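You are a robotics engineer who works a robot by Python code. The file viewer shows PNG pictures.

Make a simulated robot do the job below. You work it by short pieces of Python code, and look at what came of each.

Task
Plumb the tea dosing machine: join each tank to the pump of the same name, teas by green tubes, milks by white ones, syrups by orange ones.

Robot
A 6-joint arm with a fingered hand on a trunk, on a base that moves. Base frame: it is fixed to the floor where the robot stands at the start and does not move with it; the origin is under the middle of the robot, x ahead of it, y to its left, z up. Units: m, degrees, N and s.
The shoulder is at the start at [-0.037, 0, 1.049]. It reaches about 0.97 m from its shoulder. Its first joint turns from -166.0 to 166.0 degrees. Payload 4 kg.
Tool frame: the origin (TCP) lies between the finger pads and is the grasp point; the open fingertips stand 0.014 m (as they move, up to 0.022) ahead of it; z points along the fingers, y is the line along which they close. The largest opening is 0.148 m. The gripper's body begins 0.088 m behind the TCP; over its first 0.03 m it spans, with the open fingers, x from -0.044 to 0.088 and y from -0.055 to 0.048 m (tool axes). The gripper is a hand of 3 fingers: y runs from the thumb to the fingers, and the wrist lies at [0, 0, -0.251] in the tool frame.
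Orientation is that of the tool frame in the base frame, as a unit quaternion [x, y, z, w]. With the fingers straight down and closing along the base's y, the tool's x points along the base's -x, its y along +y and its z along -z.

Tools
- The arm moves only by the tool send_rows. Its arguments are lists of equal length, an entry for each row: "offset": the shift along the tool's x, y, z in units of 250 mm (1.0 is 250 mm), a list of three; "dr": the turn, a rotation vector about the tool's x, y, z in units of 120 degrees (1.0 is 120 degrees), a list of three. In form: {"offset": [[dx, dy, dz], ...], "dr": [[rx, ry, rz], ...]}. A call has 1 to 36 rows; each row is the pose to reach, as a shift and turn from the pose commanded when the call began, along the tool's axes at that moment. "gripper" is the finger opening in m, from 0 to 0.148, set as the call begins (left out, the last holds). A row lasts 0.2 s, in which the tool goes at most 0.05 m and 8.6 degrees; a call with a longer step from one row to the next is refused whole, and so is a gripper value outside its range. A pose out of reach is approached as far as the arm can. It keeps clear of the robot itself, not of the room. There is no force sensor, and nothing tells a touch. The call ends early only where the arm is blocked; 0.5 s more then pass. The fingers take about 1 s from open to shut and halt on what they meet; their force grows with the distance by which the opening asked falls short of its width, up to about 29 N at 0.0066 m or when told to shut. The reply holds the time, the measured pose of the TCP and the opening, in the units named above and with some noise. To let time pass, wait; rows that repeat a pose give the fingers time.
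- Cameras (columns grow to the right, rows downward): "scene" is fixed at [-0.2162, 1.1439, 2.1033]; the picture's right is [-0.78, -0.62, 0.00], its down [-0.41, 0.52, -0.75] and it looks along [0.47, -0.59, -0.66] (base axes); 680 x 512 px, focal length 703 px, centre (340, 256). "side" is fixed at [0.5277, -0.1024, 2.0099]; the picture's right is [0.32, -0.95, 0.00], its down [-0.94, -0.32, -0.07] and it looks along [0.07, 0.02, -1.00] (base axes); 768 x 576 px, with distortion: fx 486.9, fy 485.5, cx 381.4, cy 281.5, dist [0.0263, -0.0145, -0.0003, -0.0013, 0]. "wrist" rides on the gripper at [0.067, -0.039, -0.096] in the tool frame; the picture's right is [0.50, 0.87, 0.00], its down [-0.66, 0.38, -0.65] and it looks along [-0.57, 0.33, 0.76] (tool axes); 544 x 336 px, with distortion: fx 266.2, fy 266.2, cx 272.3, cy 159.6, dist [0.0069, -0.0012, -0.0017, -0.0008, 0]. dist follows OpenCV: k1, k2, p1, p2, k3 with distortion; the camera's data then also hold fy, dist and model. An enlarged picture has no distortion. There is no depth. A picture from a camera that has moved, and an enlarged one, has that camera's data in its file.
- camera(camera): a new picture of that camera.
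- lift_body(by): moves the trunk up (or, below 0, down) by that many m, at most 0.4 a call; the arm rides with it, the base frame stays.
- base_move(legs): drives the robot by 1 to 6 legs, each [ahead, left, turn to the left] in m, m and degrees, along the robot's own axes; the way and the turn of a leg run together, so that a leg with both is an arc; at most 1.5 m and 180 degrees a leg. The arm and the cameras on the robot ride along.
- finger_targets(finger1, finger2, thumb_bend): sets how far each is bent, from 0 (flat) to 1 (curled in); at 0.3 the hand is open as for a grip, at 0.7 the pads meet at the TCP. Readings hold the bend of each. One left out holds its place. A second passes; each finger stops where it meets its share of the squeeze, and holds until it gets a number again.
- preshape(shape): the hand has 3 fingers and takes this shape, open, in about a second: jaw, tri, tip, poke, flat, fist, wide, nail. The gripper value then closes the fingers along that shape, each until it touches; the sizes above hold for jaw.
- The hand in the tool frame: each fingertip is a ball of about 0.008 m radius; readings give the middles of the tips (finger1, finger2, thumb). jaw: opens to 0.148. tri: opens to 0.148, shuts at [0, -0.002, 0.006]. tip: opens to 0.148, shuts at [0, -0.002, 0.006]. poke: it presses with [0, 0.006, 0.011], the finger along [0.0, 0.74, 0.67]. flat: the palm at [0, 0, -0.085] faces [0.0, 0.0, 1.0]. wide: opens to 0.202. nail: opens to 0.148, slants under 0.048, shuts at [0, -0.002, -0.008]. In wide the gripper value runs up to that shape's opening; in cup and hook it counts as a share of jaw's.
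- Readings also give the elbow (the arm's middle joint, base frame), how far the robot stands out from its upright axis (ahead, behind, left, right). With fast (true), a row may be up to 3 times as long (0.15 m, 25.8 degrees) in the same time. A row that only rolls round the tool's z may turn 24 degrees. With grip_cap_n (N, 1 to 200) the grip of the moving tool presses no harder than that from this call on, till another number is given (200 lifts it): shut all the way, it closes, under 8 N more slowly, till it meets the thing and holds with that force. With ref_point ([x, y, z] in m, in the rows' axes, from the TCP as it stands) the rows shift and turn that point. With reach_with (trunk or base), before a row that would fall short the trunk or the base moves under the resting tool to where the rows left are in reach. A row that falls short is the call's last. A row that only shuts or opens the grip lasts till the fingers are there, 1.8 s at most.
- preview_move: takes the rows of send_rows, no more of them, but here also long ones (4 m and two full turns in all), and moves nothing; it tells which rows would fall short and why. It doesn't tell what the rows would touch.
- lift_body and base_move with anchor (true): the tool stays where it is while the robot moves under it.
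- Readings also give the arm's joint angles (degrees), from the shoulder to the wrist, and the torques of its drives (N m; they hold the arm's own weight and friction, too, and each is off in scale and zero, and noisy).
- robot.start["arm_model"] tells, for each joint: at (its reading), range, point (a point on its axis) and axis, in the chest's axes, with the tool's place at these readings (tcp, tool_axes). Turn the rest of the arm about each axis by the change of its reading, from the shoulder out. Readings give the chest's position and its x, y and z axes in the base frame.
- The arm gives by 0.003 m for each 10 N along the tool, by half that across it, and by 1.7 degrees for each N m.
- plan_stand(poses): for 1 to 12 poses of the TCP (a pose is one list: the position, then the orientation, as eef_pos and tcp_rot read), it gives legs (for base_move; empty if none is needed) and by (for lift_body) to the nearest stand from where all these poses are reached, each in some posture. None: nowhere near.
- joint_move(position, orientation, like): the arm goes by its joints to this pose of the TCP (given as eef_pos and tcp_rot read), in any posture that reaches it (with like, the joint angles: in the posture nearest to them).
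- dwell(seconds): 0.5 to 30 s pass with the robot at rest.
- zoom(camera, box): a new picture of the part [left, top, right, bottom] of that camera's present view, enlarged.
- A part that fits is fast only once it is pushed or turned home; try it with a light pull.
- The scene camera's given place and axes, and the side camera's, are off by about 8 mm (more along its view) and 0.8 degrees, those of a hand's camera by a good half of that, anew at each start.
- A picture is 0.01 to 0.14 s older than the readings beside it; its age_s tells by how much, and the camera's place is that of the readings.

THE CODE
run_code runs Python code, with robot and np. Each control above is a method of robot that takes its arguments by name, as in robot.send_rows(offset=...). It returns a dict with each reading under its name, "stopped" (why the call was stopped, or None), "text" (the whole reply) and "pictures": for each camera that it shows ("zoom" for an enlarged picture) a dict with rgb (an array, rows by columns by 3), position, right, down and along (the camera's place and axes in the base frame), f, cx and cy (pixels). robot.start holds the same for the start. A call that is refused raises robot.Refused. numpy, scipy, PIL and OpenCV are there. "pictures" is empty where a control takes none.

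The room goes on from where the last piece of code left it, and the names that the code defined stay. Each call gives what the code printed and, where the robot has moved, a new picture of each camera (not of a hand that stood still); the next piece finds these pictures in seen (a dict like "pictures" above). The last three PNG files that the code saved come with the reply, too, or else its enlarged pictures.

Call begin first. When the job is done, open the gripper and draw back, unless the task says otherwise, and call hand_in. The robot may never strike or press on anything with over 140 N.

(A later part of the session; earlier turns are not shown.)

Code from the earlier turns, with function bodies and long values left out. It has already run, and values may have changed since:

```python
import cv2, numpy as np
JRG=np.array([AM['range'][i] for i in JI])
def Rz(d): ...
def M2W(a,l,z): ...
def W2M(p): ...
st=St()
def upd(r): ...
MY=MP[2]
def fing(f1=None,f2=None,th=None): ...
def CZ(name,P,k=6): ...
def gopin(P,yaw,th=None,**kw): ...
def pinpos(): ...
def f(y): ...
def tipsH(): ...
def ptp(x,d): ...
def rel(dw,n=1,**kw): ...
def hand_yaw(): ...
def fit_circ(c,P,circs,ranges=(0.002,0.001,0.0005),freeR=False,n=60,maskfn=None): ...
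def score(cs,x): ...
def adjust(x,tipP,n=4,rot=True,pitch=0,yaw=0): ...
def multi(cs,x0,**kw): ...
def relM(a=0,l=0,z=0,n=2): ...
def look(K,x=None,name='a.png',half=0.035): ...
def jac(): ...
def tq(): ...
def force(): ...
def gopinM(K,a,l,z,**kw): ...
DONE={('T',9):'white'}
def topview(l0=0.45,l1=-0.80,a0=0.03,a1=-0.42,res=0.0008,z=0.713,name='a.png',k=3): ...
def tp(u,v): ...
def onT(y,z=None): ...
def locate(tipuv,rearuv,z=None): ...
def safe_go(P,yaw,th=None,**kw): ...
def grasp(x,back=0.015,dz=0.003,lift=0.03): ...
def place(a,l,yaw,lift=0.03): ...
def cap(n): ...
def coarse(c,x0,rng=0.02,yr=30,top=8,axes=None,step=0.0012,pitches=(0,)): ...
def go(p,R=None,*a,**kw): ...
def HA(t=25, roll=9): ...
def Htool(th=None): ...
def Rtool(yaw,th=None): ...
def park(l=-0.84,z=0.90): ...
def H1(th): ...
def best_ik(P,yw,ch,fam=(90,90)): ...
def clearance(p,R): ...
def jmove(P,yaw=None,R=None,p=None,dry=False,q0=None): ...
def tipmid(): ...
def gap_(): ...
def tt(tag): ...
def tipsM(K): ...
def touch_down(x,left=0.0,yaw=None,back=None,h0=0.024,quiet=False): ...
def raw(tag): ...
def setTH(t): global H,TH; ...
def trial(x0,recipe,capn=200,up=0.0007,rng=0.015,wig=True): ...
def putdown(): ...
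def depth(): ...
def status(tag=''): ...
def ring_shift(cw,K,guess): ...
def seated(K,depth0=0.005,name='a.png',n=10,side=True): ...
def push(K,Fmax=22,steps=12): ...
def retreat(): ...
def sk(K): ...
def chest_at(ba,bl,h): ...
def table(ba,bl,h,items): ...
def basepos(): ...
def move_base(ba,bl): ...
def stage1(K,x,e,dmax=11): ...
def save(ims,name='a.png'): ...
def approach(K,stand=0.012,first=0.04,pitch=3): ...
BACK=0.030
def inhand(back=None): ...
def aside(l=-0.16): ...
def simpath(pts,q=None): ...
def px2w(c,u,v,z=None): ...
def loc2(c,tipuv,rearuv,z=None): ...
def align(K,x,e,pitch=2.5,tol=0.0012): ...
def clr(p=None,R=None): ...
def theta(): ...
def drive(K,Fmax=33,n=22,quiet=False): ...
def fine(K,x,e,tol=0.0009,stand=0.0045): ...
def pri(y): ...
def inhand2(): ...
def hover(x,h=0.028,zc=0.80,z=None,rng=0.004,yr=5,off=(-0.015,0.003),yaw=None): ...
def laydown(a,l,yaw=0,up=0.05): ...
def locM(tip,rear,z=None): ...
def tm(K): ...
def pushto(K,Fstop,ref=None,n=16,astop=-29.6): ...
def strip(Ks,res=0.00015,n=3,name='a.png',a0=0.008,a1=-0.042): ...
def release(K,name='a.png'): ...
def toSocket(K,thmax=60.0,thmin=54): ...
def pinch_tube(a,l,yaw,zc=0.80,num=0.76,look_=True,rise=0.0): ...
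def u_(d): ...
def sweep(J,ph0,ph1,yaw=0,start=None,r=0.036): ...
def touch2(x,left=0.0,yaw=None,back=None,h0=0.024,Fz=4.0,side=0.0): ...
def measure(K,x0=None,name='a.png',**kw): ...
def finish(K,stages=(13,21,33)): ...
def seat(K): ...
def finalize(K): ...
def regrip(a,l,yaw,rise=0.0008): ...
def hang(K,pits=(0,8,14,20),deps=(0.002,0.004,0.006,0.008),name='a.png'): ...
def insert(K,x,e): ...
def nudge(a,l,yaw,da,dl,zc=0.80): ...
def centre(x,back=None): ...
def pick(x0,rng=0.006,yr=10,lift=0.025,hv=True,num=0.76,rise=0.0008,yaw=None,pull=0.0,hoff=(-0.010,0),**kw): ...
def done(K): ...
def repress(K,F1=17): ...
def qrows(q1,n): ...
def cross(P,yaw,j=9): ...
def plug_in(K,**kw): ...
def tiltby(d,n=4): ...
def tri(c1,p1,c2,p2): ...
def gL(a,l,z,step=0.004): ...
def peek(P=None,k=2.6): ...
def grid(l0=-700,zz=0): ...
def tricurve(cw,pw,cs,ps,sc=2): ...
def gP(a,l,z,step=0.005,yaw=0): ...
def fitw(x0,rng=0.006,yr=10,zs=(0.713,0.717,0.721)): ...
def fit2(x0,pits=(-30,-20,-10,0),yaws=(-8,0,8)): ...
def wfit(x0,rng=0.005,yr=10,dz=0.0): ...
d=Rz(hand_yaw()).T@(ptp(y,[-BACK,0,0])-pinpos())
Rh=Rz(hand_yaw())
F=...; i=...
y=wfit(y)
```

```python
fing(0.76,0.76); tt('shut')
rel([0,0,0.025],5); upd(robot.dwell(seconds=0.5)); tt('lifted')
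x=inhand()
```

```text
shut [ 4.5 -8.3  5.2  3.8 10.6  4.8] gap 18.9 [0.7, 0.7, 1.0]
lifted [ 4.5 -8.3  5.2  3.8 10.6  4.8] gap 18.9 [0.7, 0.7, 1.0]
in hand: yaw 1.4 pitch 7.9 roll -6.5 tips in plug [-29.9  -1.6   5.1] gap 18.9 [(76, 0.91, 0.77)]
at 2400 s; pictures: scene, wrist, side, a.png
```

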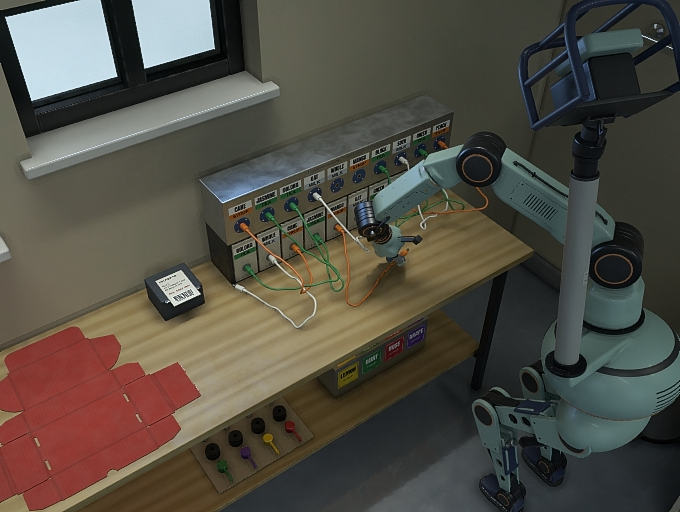

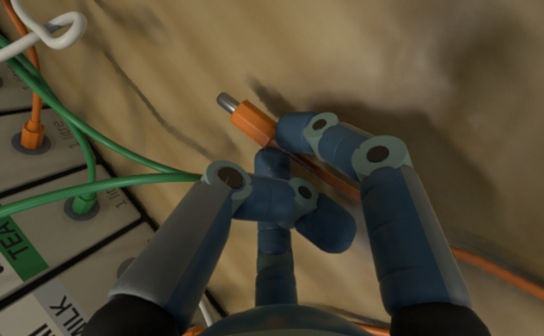

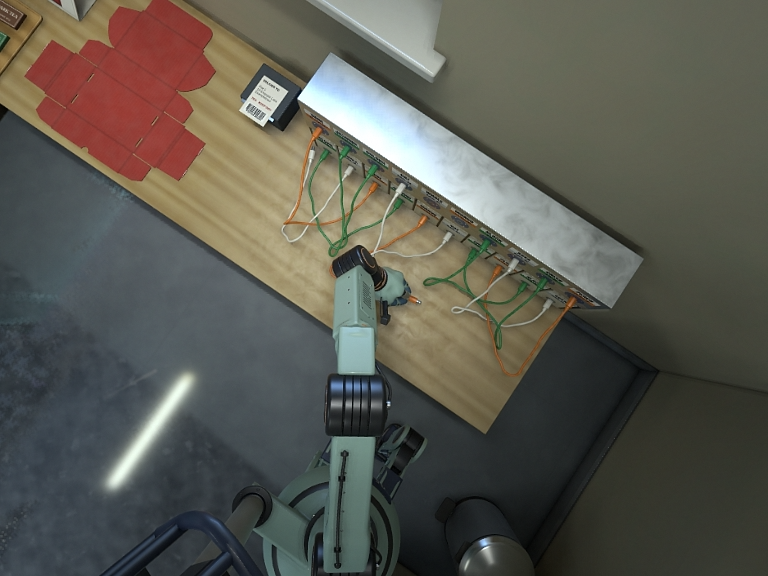

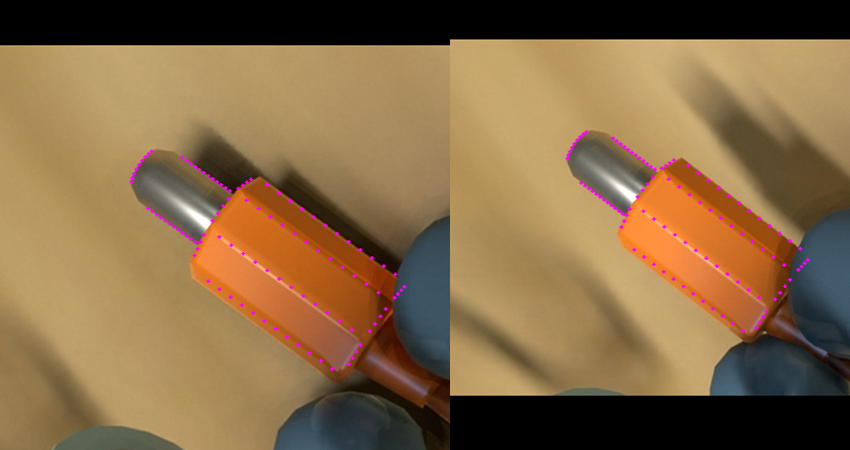

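```python
x=inhand2()
```

```text
in hand: yaw 1.9 pitch 5.1 roll 2.3 tips in plug [-28.4   0.8  -0.3] gap 18.9 [(70, 1.0, 0.77)]
2 cams: yaw 1.1 pitch 7.9 tips in plug [-29.2  -0.7   3.4] [(75, 0.93, 0.75), (84, 0.73, 0.6)]
at 2400 s; pictures: a.png
```

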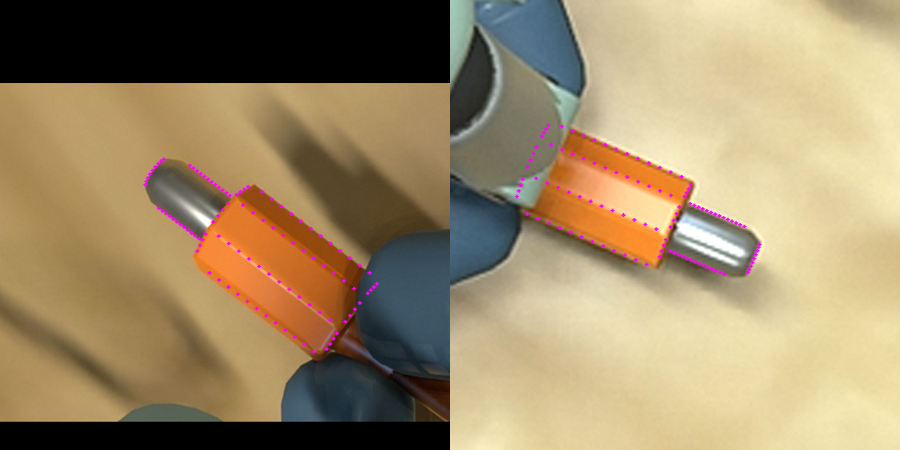

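```python
gopin(M2W(-0.205,-0.39,0.745),MY-50,step=0.012,astep=4); tt('a'); x=inhand()
```

```text
a [ 3.5 -9.4  4.2  3.8 10.6  4.8] gap 20.0 [0.7, 0.7, 1.0]
in hand: yaw -0.3 pitch 4.8 roll 0.6 tips in plug [-30.1   0.6  -0.4] gap 20.0 [(66, 1.0, 0.75)]
at 2402 s; pictures: scene, wrist, side, a.png
```

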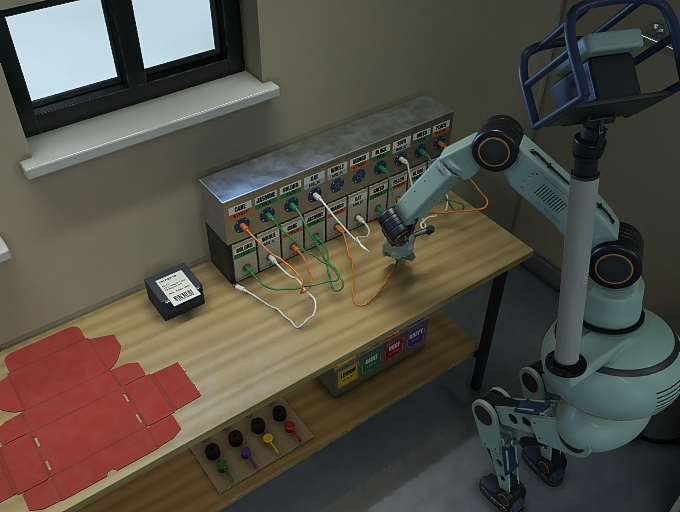

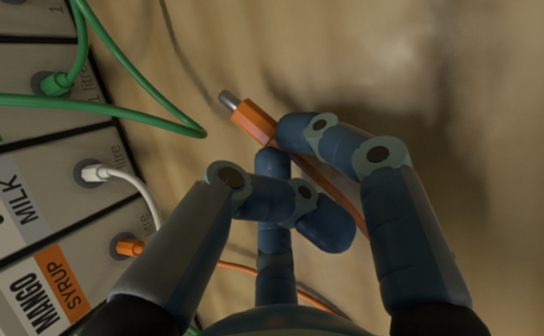

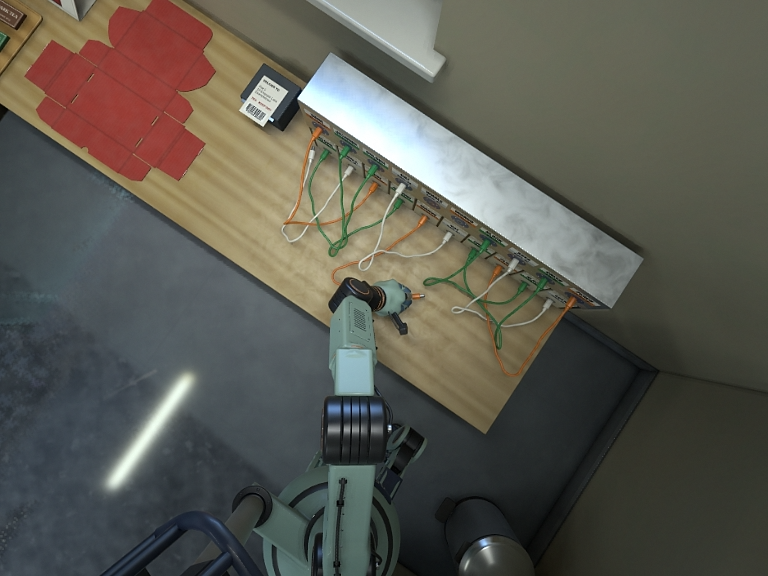

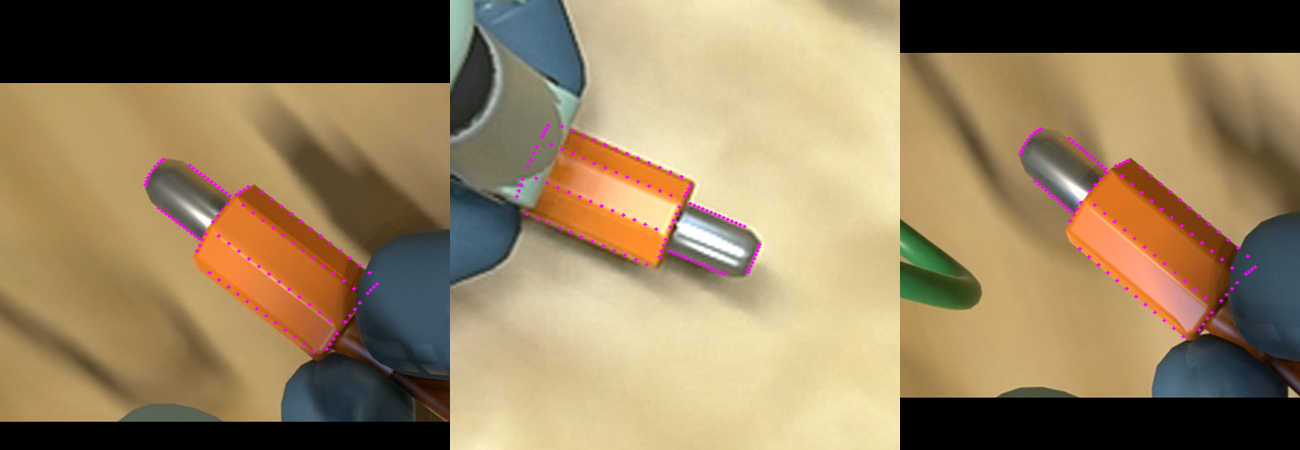

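```python
gopin(M2W(-0.205,-0.385,0.81),MY-40,step=0.015,astep=4); tt('b')
gopin(M2W(-0.17,-0.385,0.90),MY-15,step=0.015,astep=4); tt('c')
gopin(M2W(-0.095,-0.39,0.91),MY,step=0.012,astep=4); tt('d'); x=inhand(); print(st.q)
```

```text
b [ 3.5 -9.4  4.2  3.8 10.6  4.8] gap 20.0 [0.7, 0.7, 1.0]
c [ 3.5 -9.4  4.2  3.8 10.6  4.8] gap 20.0 [0.7, 0.7, 1.0]
d [ 3.5 -9.4  4.2  3.4 10.   4.7] gap 19.4 [0.7, 0.7, 1.0]
in hand: yaw 0.5 pitch 10.9 roll -0.9 tips in plug [-30.5   0.    3.2] gap 19.4 [(74, 0.82, 0.75)]
[-21.8  23.5  96.  141.4 -23.9  52.3]
at 2408 s; pictures: scene, wrist, side, a.png
```

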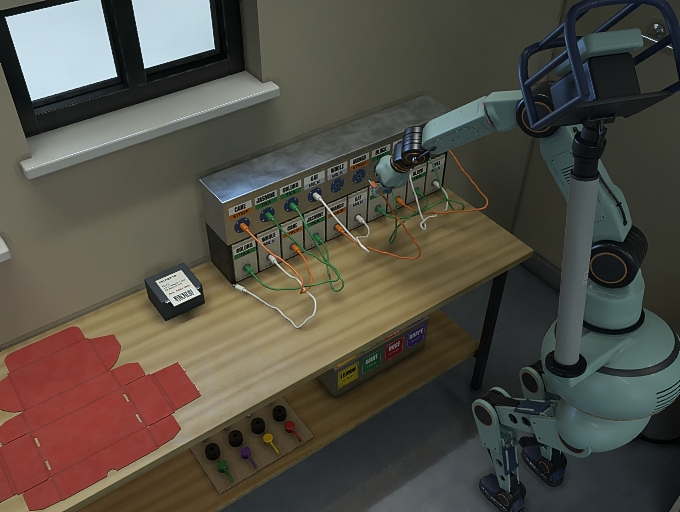

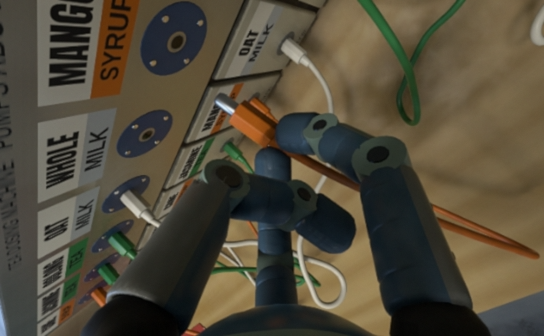

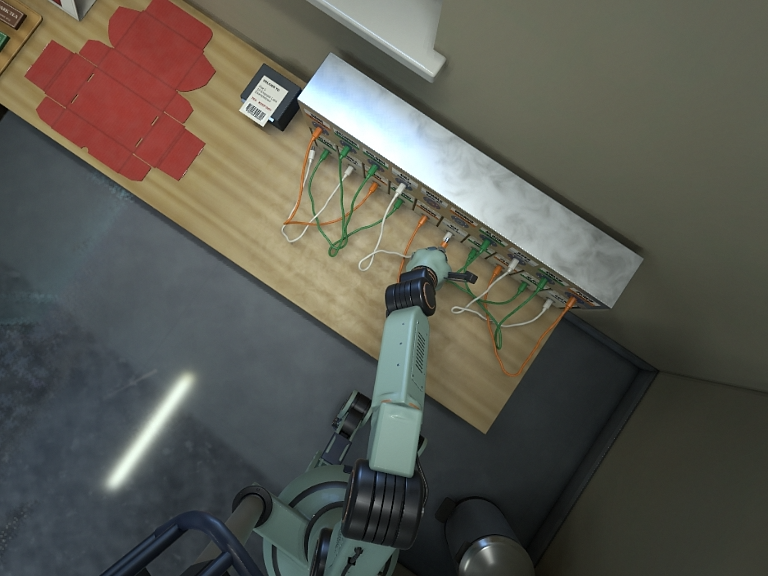

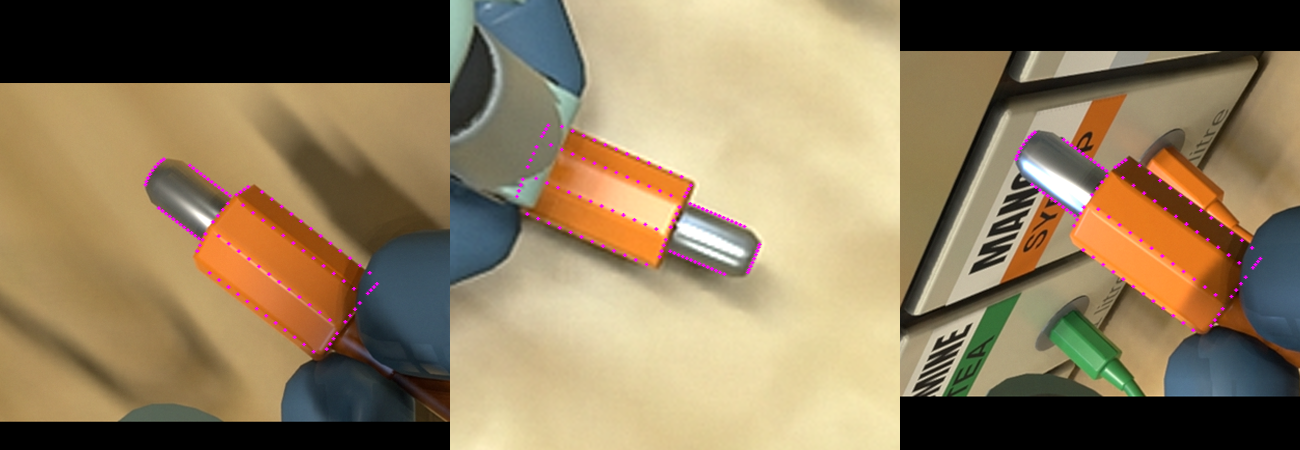

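```python
K=('P',5); plug_in(K,thmax=62)
```

```text
at socket [ 3.6 -7.4  4.4  3.4 10.   4.7] gap 17.4 [0.7, 0.7, 1.0]
[-20.   30.4  83.4 155.2 -31.8  37.5]
tip-socket mm [-11.66  -0.43  -2.  ] yaw 0.3 pitch 6.6 roll -1.5 [(74, 0.85, 0.76), (47, 0.55, 0.51)] hole True 0.97 wsh [0.4 0.3 0.4] wrist only [-11.5  -0.3  -2.2] [0.2 6.6] 0.77
tip-socket mm [-5.95  0.45 -2.12] yaw 2.2 pitch 1.2 roll -9.3 [(66, 0.88, 0.66), (44, 0.73, 0.65)] hole True 0.95 wsh [-0.2  0.2 -0. ] wrist only [-5.6 -0.2 -0.9] [0.5 4.3] 0.78
tip-socket mm [-4.42  0.52 -0.15] yaw 0.0 pitch 4.5 roll -9.2 [(73, 0.89, 0.78), (45, 0.58, 0.48)] hole True 1.0 wsh [-0.6 -0.4 -0.5] wrist only [-4.4  0.5 -0.1] [0.  4.5] 0.78
[-19.6  31.2  81.  157.3 -33.3  35.3] 62.4 -0.4 True
[-18.  36.  71. 161. -38.  30.   0.]
tips in plug [-31.1  -0.3   3.8]
a-44.0 l-1.3 z0.3 g17.4 F[ 0.5  0.  -0.2] | a-41.5 l0.2 z0.1 g17.4 F[0.9 0.3 0.5] there
hang gap 10.6 [ 0.1  6.  -3.7] [(41, 0.98)] cone [-40.4   0.2  -4.3] tips [-40.8   0.5   0.6] ring 0.82
[1.8 0.1 0.7]
hang gap 10.3 [ 2.1 -1.  -9.3] [(34, 0.91)] cone [-40.3  -1.5   0.8] tips [-38.6  -1.    2. ] ring 0.9
hang gap 9.7 [  0.6   1.9 -24.1] [(42, 0.93)] cone [-39.7  -0.4  -1.6] tips [-38.6  -1.1   2. ] ring 0.92
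a-38.5 l-0.6 z3.9 g16.7 F[3.2 0.  0.5] | a-35.5 l-0.8 z4.7 g17.6 F[ 3.7 -0.1 -0.6] | a-36.4 l-1.4 z3.4 g17.3 F[4.7 0.3 0.7] | a-33.5 l-0.7 z2.2 g16.9 F[6.7 0.2 0.3] | a-33.5 l-0.8 z3.3 g17.5 F[8.  0.2 0.1] force
hang gap 5.3 [  2.1  -1.  -10. ] [(39, 0.95)] cone [-35.3  -1.    0.5] tips [-33.7  -0.7   3.2] ring 0.87
a-33.7 l-1.5 z1.4 g17.3 F[11.3 -0.2 -1.1] | a-33.4 l-0.3 z3.1 g16.1 F[12.9  0.8 -0.5] | a-31.1 l-1.6 z3.0 g16.8 F[15.8  0.7 -1.6] force
hang gap 4.4 [-0.5  2.7 -6.3] [(38, 0.95)] cone [-34.4   0.6  -1.6] tips [-32.2  -0.7   3.2] ring 0.78
a-28.1 l-0.4 z4.1 g16.4 F[12.9  0.7  0.4] there
hang gap 0.3 [  2.3  -2.9 -10.5] [(39, 0.92)] cone [-30.2  -1.    1.9] tips [-28.   -1.4   3.6] ring 0.87
0.29655382857326845 True
seat tips [-28.7  -9.7   4.1 -27.4   7.3   3.8] gap 17.0 F [17.1 -0.7  0.6]
hang gap -0.3 [ 0.1  0.4 -5.1] [(37, 0.95)] cone [-29.7   0.2   0.2] tips [-28.4  -0.9   4. ] ring 0.77
at 2429 s; pictures: scene, wrist, side, a.png
```

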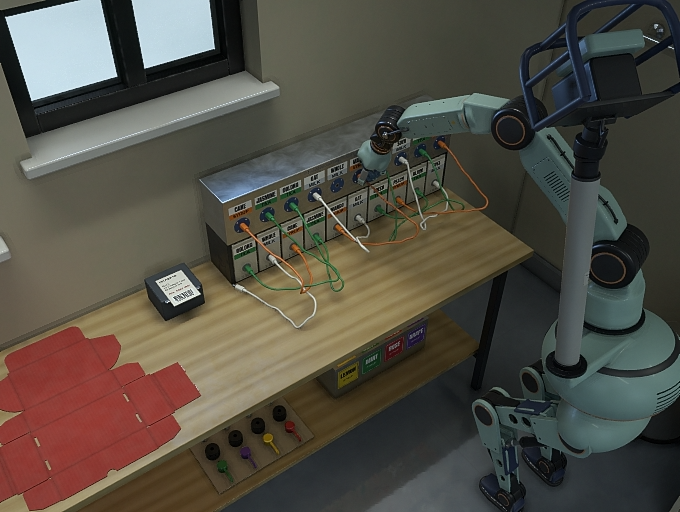

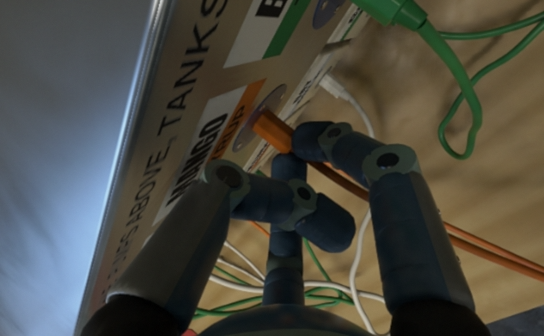

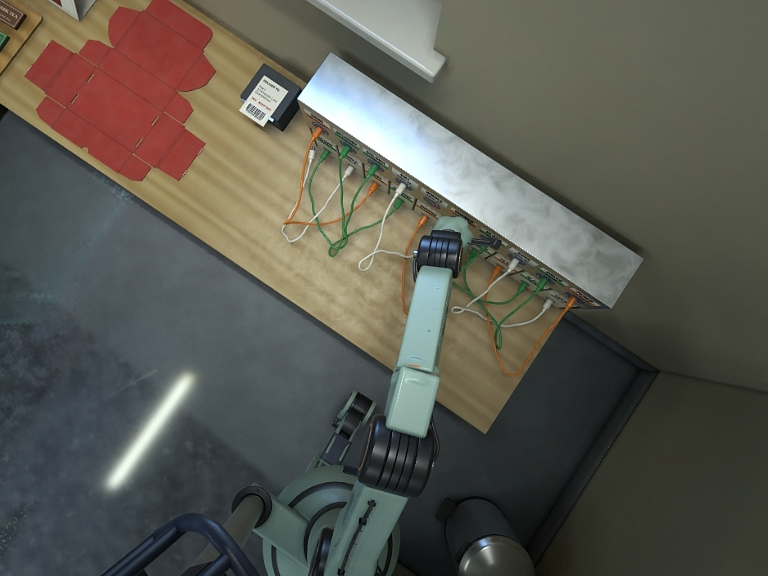

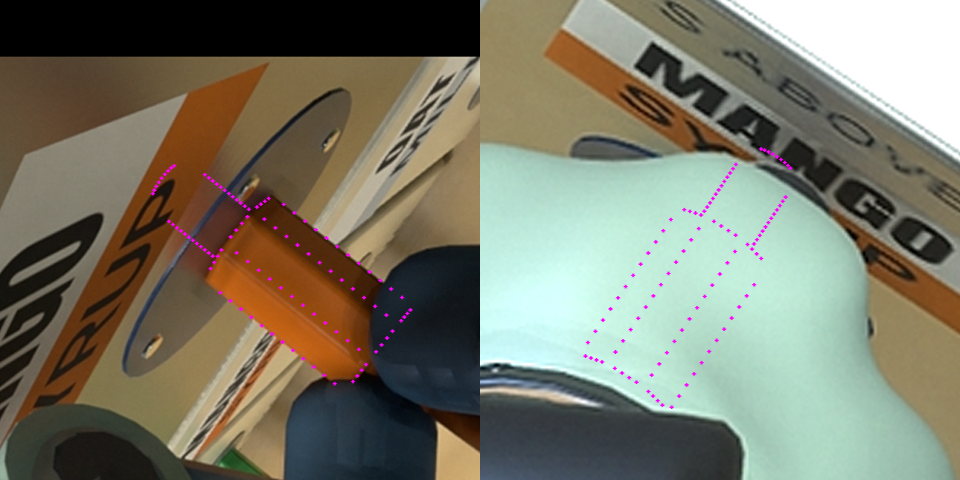

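```python
done(K); print(DONE); print(W2M(pinpos()), st.q)
```

```text
pull tips [-30.8  -8.8   6.9 -29.8   6.5   5.6] gap 15.4 F [-2.2 -0.7  0.9]
('P', 5) gap mm 0.1 yaw 1.0 pitch 1.7 roll -7.7 [(36, 0.64), (36, 0.97)] ring 0.8 [ 0.5 -0.7  0.2]
{('T', 9): np.float64(0.1), ('T', 2): 'orange', ('T', 3): np.float64(0.0005142929717695045), ('T', 0): np.float64(0.1), ('T', 1): np.float64(0.3), ('P', 2): np.float64(0.3), ('P', 0): np.float64(0.6), ('P', 1): np.float64(0.1), ('T', 6): np.float64(0.5), ('T', 8): np.float64(0.5), ('T', 7): np.float64(0.5), ('P', 6): np.float64(0.0), ('P', 9): np.float64(0.4), ('P', 8): np.float64(0.5), ('P', 7): np.float64(0.3), ('T', 4): np.float64(0.2), ('T', 5): np.float64(-0.1), ('P', 3): np.float64(0.4), ('P', 5): np.float64(0.1)}
[-0.0667 -0.3885  0.9589] [-21.3  23.5  87.  150.6 -31.   41.3]
at 2438 s; pictures: scene, wrist, side, 4625_zoom.png, 4626_zoom.png
```

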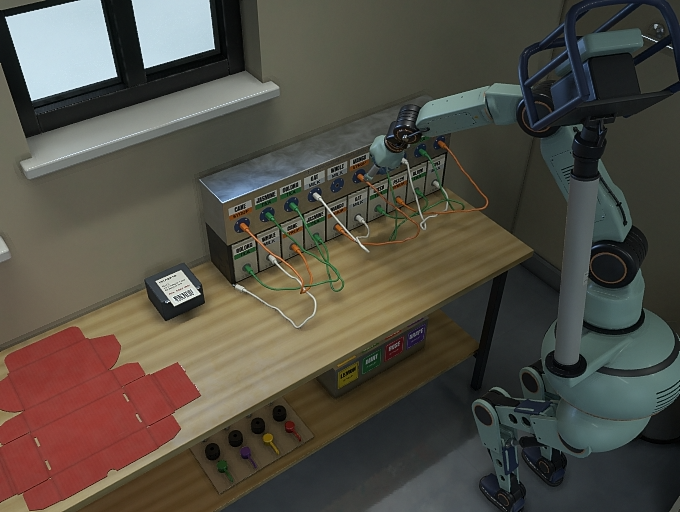

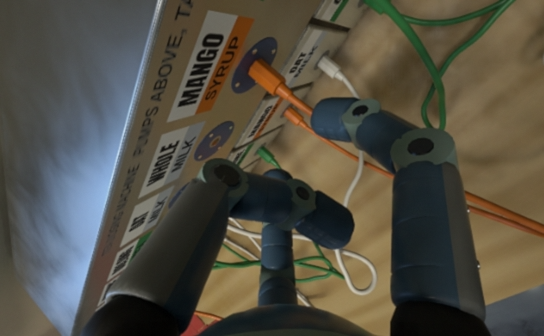

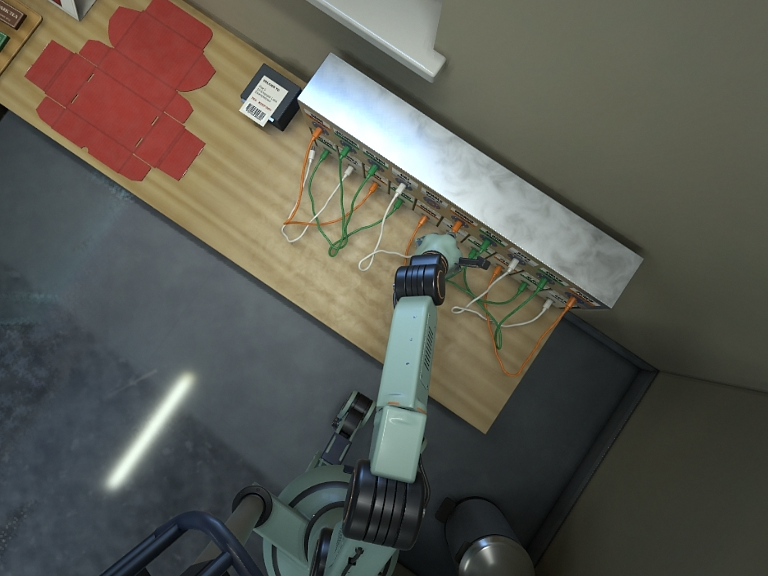

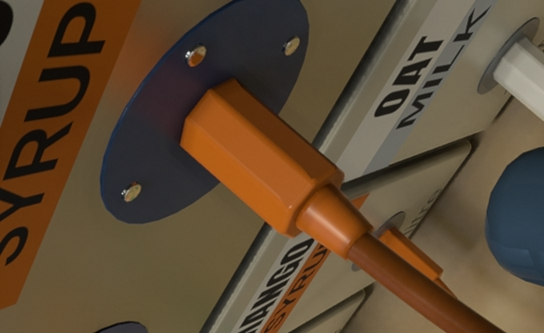

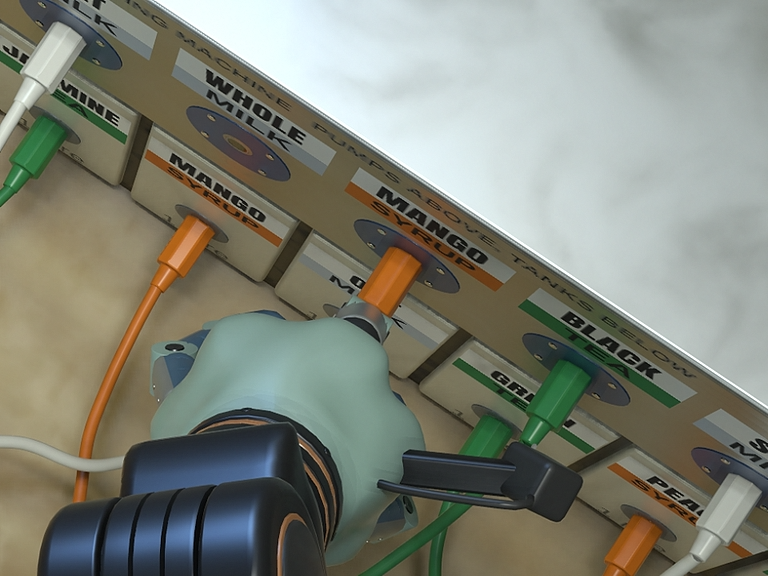

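```python
gopin(M2W(-0.30,-0.42,0.97),MY,step=0.025); print(st.q)
o=topview(0.25,-0.45,0.05,-0.40,0.0006)
```

```text
[-31.8  -6.9 131.3 126.1 -26.9  74.7]
at 2440 s; pictures: scene, wrist, side, a.png
```

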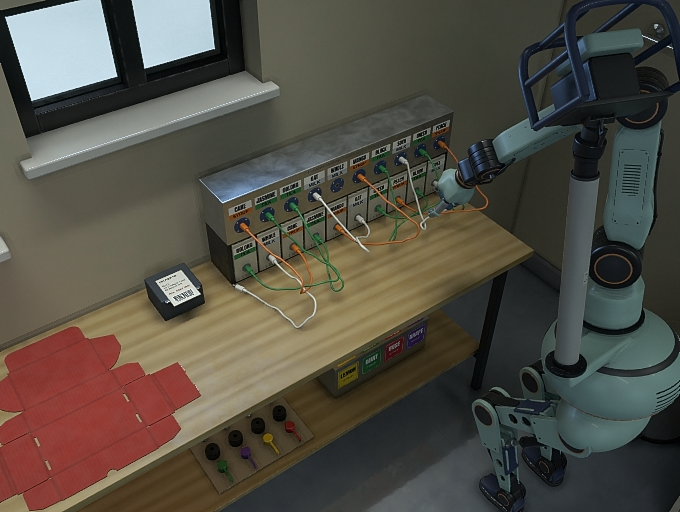

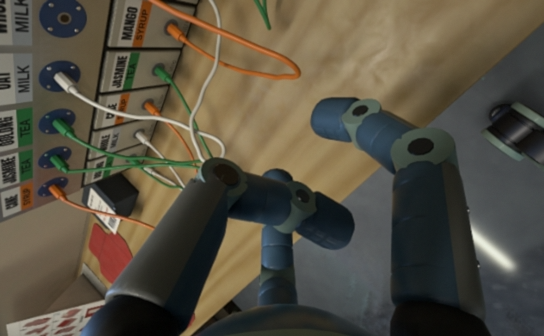

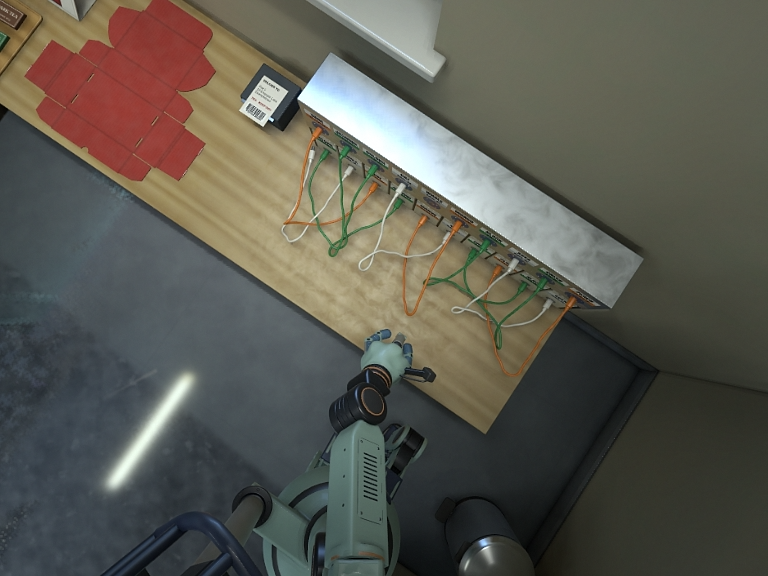

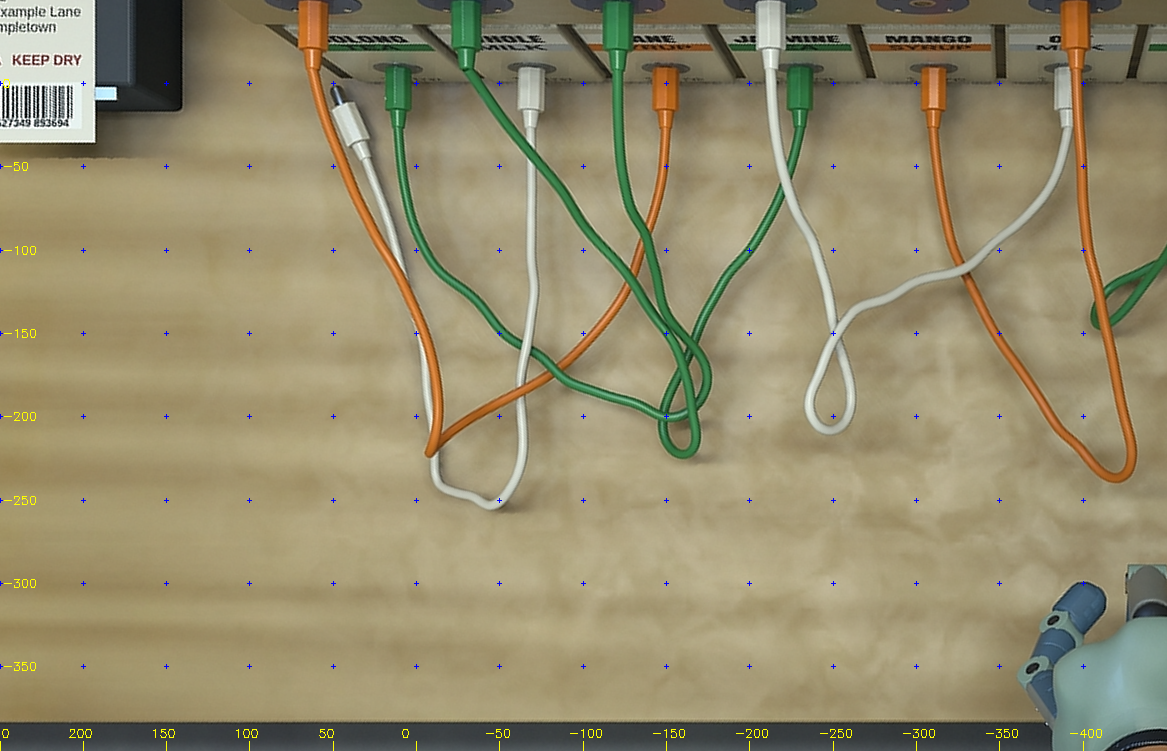

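```python
print(JRG); print(basepos(), st.ch[0] if isinstance(st.ch,(tuple,list)) else st.ch)
items=[('hook',(-0.232,-0.038,0.714),0),('hook20',(-0.232,-0.038,0.714),20),('drag',(-0.33,0.13,0.714),0),('grasp0',(-0.22,0.08,0.714),0),('grasp-30',(-0.22,0.08,0.714),-30),('grasp+30',(-0.22,0.10,0.714),30),('grasp+60',(-0.25,0.15,0.714),60),sk(('P',4))]
for bl in (-0.58,-0.40,-0.30,-0.2):
    table(-0.685,bl,1.03,items)
```

```text
[[-164.  164.]
 [ -84.  118.]
 [   2.  147.]
 [-164.  164.]
 [-115.  115.]
 [-172.  172.]]
(array([-0.6846, -0.5763]), np.float64(-0.06397326302355033)) [ 0.0127 -0.1867  1.036 ]
-- base -0.685 -0.58 1.03
hook [array([-56.,  62.,  62., 123., -43.,  95.])]
hook20 [array([-53.,  57.,  73., 116., -27.,  84.])]
drag []
grasp0 []
grasp-30 []
grasp+30 []
grasp+60 []
('P', 4) [array([-27.,  37.,  72., 147., -35.,  48.])]
-- base -0.685 -0.4 1.03
hook [array([-45.,  44., 101.,  90., -29., 125.])]
hook20 [array([-40.,  42., 107.,  62., -19., 132.])]
drag [array([-63.,  55.,  81., 114., -42., 114.])]
grasp0 [array([-52.,  55.,  77., 115., -37., 102.])]
grasp-30 [array([-54.,  65.,  54., 131., -61., 111.])]
grasp+30 [array([-48.,  52.,  83., 106., -17.,  83.])]
grasp+60 [array([-46.,  53.,  80.,   8.,   8., 156.])]
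('P', 4) []
-- base -0.685 -0.3 1.03
hook [array([-35.,  38., 115.,  66., -26., 144.])]
hook20 [array([-30.,  37., 118.,  29., -20., 157.])]
drag [array([-58.,  46., 103.,  96., -36., 131.])]
grasp0 [array([-45.,  46.,  96.,  96., -29., 119.])]
grasp-30 [array([-48.,  53.,  81., 121., -49., 122.])]
grasp+30 [array([-40.,  44., 101.,  62., -13., 123.])]
grasp+60 [array([-39.,  45.,  97., 103.,   6.,  55.])]
('P', 4) []
-- base -0.685 -0.2 1.03
hook [array([-24.,  34., 125.,  40., -26., 161.])]
hook20 []
drag [array([-51.,  39., 119.,  75., -34., 149.])]
grasp0 [array([-36.,  40., 111.,  72., -26., 138.])]
grasp-30 [array([-41.,  45.,  99., 109., -40., 132.])]
grasp+30 [array([-30.,  38., 113.,  18., -15., 159.])]
grasp+60 [array([-29.,  40., 110., 121.,  14.,  29.])]
('P', 4) [array([ 12.,  28.,  86.,  21.,  24., 152.])]
at 2440 s; pictures: none, as the robot has not moved
```

```python
c1=CZ('scene',M2W(-0.15,-0.06,0.77),3.6); c2=CZ('side',M2W(-0.15,-0.06,0.77),4.0)
from PIL import Image
Image.fromarray(c1['rgb']).save('b.png'); Image.fromarray(c2['rgb']).save('c.png')
```

```text
at 2440 s; pictures: b.png, c.png
```

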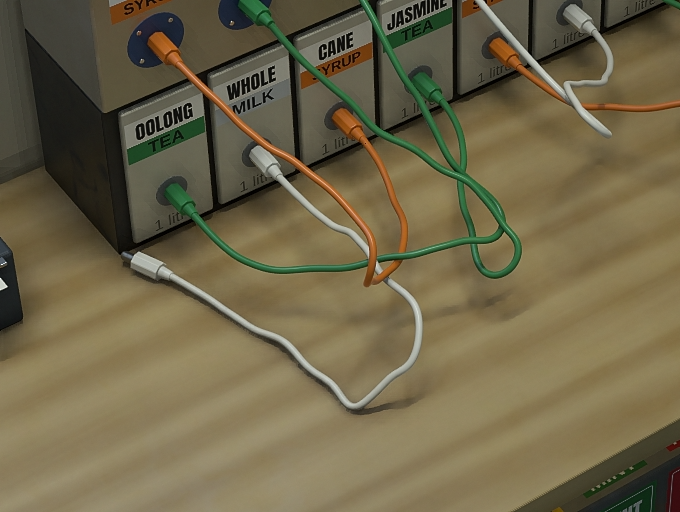

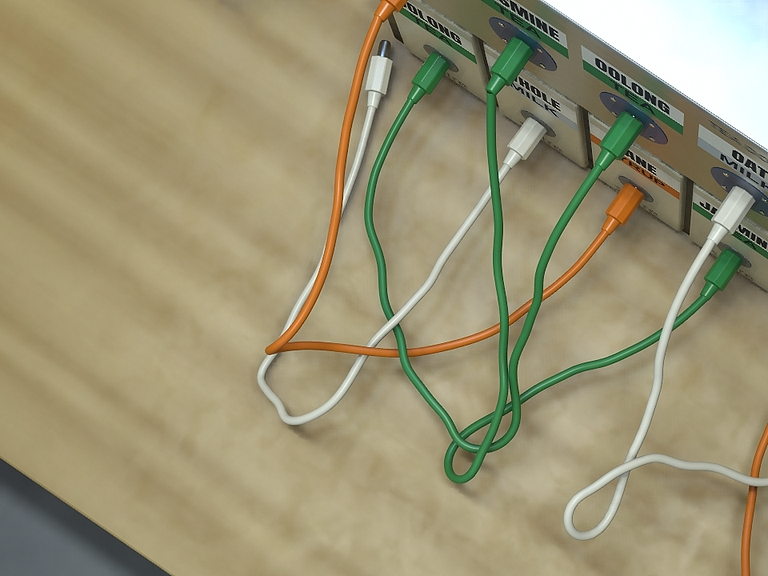

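```python
for nm,p1,p2 in [('O1 apex',(367,284),(269,351)),('W2 kink',(355,406),(290,421)),('G2 apex',(497,275),(460,481)),('W1 apex',(608,134),(580,536))]:
    P,e=tri(c1,p1,c2,p2); print(nm,(W2M(P)*1000).round(),round(e*1000,1))
c3=CZ('side',M2W(-0.165,-0.08,0.76),6); c4=CZ('scene',M2W(-0.165,-0.08,0.76),6)
a=cv2.resize(c3['rgb'][150:430,240:540],None,fx=2.2,fy=2.2,interpolation=cv2.INTER_CUBIC); b=cv2.resize(c4['rgb'][116:396,190:490],None,fx=2.2,fy=2.2,interpolation=cv2.INTER_CUBIC)
Image.fromarray(np.hstack([a,b])).save('b.png')
```

```text
O1 apex [-226.  -35.  814.] 0.2
W2 kink [-241.  -30.  696.] 32.9
G2 apex [-219. -164.  742.] 12.6
W1 apex [-214. -262.  833.] 0.5
at 2440 s; pictures: b.png
```

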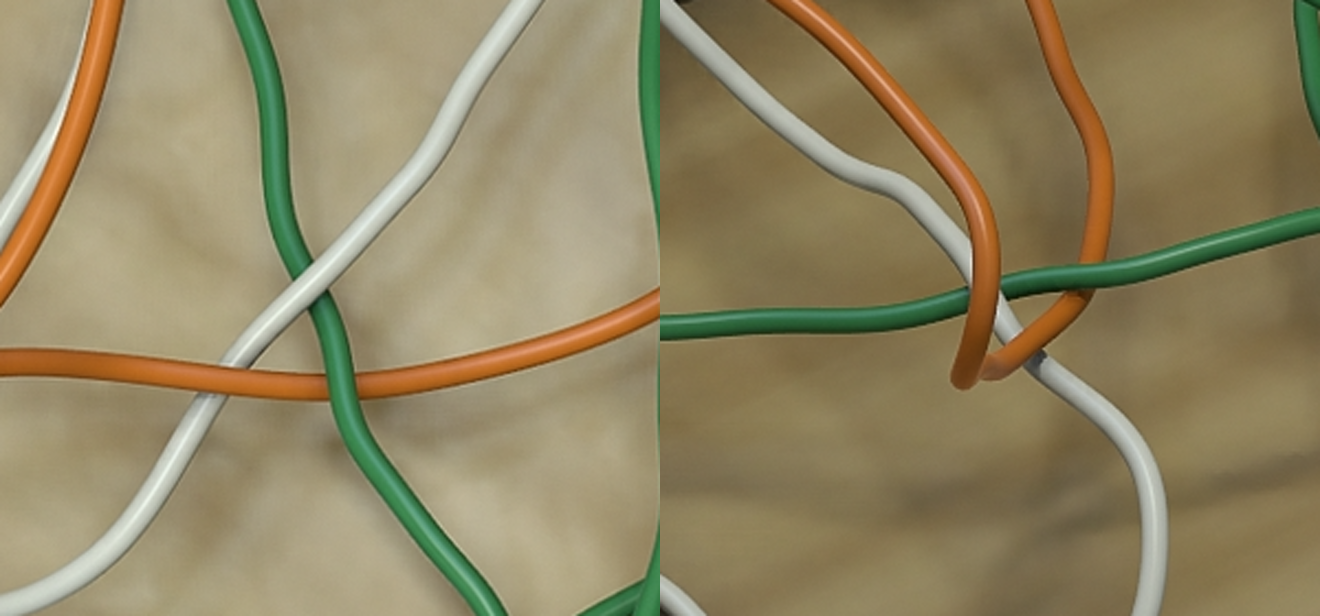

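```python
move_base(-0.685,-0.35)
simpath([(-0.33,-0.032,0.92,0),(-0.31,-0.032,0.80,0),(-0.25,-0.032,0.765,0),(-0.226,-0.032,0.74,0),(-0.226,-0.032,0.714,0),(-0.31,0.17,0.714,0)])
```

```text
base (array([-0.6821, -0.3553]), np.float64(-0.16397326302354998)) hand [-0.2987 -0.1964  0.9691]
(-0.33, -0.032, 0.92, 0) [-54.  12. 120. 116. -38. 103.] 0.0 min|J6| 28 clear 0.319
(-0.31, -0.032, 0.8, 0) [-49.  28. 120.  91. -32. 129.] 0.0 min|J6| 32 clear 0.299
(-0.25, -0.032, 0.765, 0) [-43.  35. 111.  88. -28. 126.] 0.0 min|J6| 28 clear 0.239
(-0.226, -0.032, 0.74, 0) [-41.  39. 107.  86. -27. 127.] 0.0 min|J6| 27 clear 0.215
(-0.226, -0.032, 0.714, 0) [-41.  43. 106.  81. -27. 132.] 0.0 min|J6| 27 clear 0.215
(-0.31, 0.17, 0.714, 0) [-61.  56.  80. 114. -41. 112.] 0.0 min|J6| 29 clear 0.299
at 2443 s; pictures: scene, wrist, side
```

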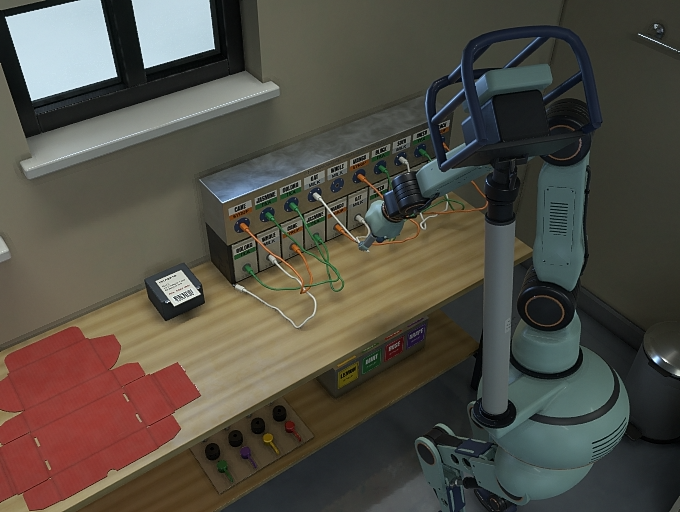

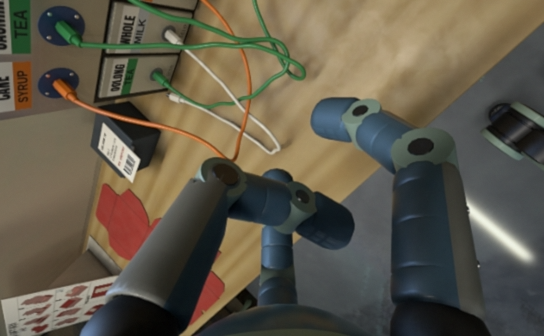

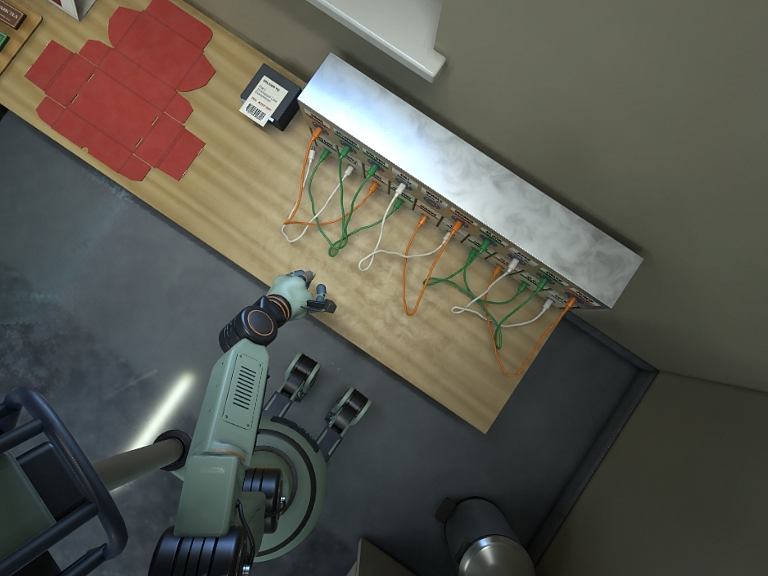

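```python
fing(0.70,0.70,1.0)
gopin(M2W(-0.33,-0.032,0.92),MY,step=0.025); gopin(M2W(-0.305,-0.032,0.785),MY,step=0.02); upd(robot.dwell(seconds=0.5))
c1=CZ('scene',M2W(-0.22,-0.04,0.74),6); c2=CZ('wrist',M2W(-0.22,-0.04,0.74),1.6); print(tipsH())
Image.fromarray(c1['rgb']).save('b.png'); Image.fromarray(c2['rgb']).save('c.png')
```

```text
[[  3.1  -8.3   3.2]
 [  4.3   7.4   2. ]
 [-41.8  -0.2  28. ]]
at 2449 s; pictures: scene, wrist, side, b.png, c.png
```

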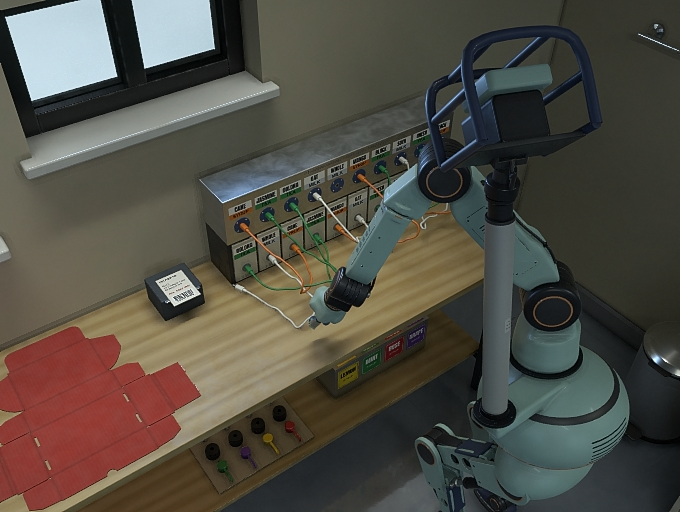

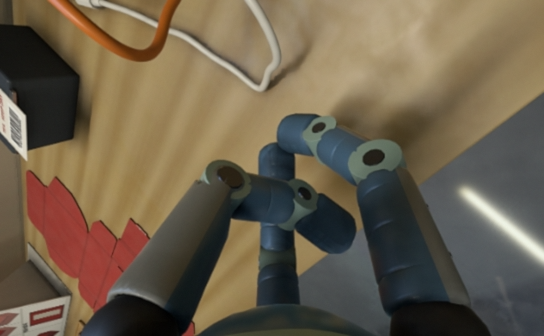

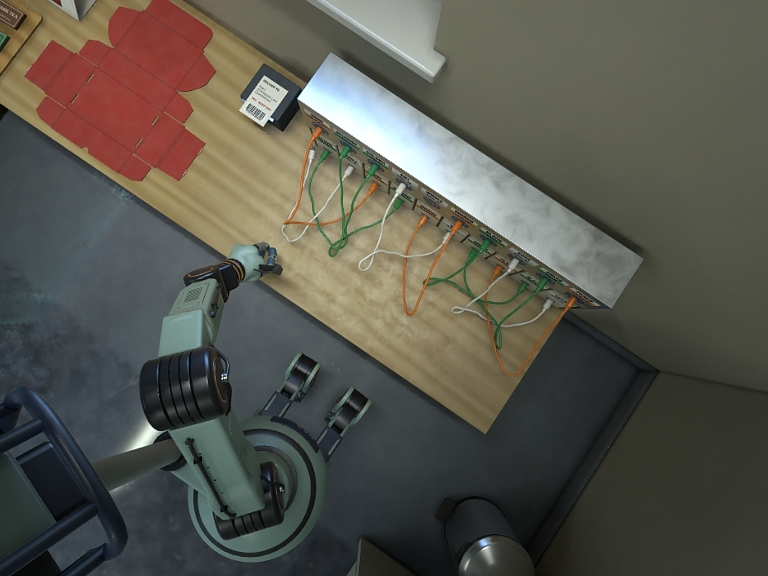

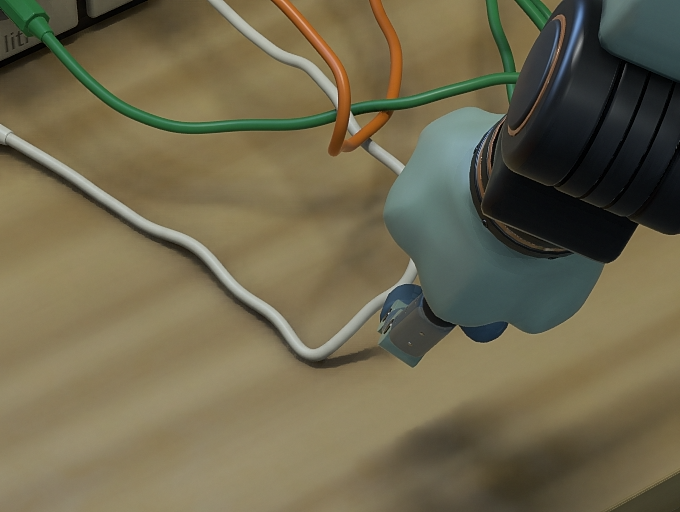

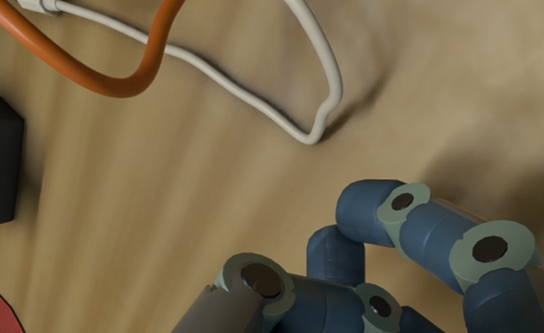

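```python
for nm,p1,p2 in [('kink',(315,355),(310,139)),('apex',(412,272),(335,92)),('mid',(190,240),(200,65)),('O1',(338,150),(122,88))]:
    P,e=tri(c1,p1,c2,p2); print(nm,(W2M(P)*1000).round(),round(e*1000,1))
```

```text
kink [-240.  -13.  709.] 0.7
apex [-256.  -54.  751.] 0.4
mid [-156.   -2.  713.] 9.1
O1 [-227.  -36.  818.] 5.4
at 2449 s; pictures: none, as the robot has not moved
```

```python
gopin(M2W(-0.250,-0.030,0.772),MY,step=0.012); gopin(M2W(-0.226,-0.030,0.745),MY,step=0.008)
gopin(M2W(-0.222,-0.030,0.722),MY,step=0.008); upd(robot.dwell(seconds=0.5)); st.t0=tq(); tt('0'); print(W2M(pinpos()))
for i in range(4):
    rel([0,0,-0.0025],1); print(W2M(pinpos()),force(),tipsH()[:2].ravel())
    if force()[2]<-2: break
c1=CZ('scene',M2W(-0.22,-0.04,0.74),5); Image.fromarray(c1['rgb']).save('b.png')
```

```text
0 [ 3.1 -8.3  3.2  4.3  7.4  2. ] gap 15.8 [0.7, 0.7, 1.0]
[-0.2208 -0.0293  0.7212]
[-0.2196 -0.0298  0.7195] [ 1.3  0.2 -0.9] [ 3.1 -8.3  3.2  4.3  7.4  2. ]
[-0.2212 -0.0296  0.7162] [ 1.   0.6 -0.9] [ 3.1 -8.3  3.2  4.3  7.4  2. ]
[-0.2208 -0.0291  0.715 ] [ 0.   0.3 -0.1] [ 3.1 -8.3  3.2  4.3  7.4  2. ]
[-0.222  -0.0295  0.7132] [ 0.5  0.1 -0.8] [ 3.1 -8.3  3.2  4.2  6.6  2.5]
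at 2456 s; pictures: scene, wrist, side, b.png
```

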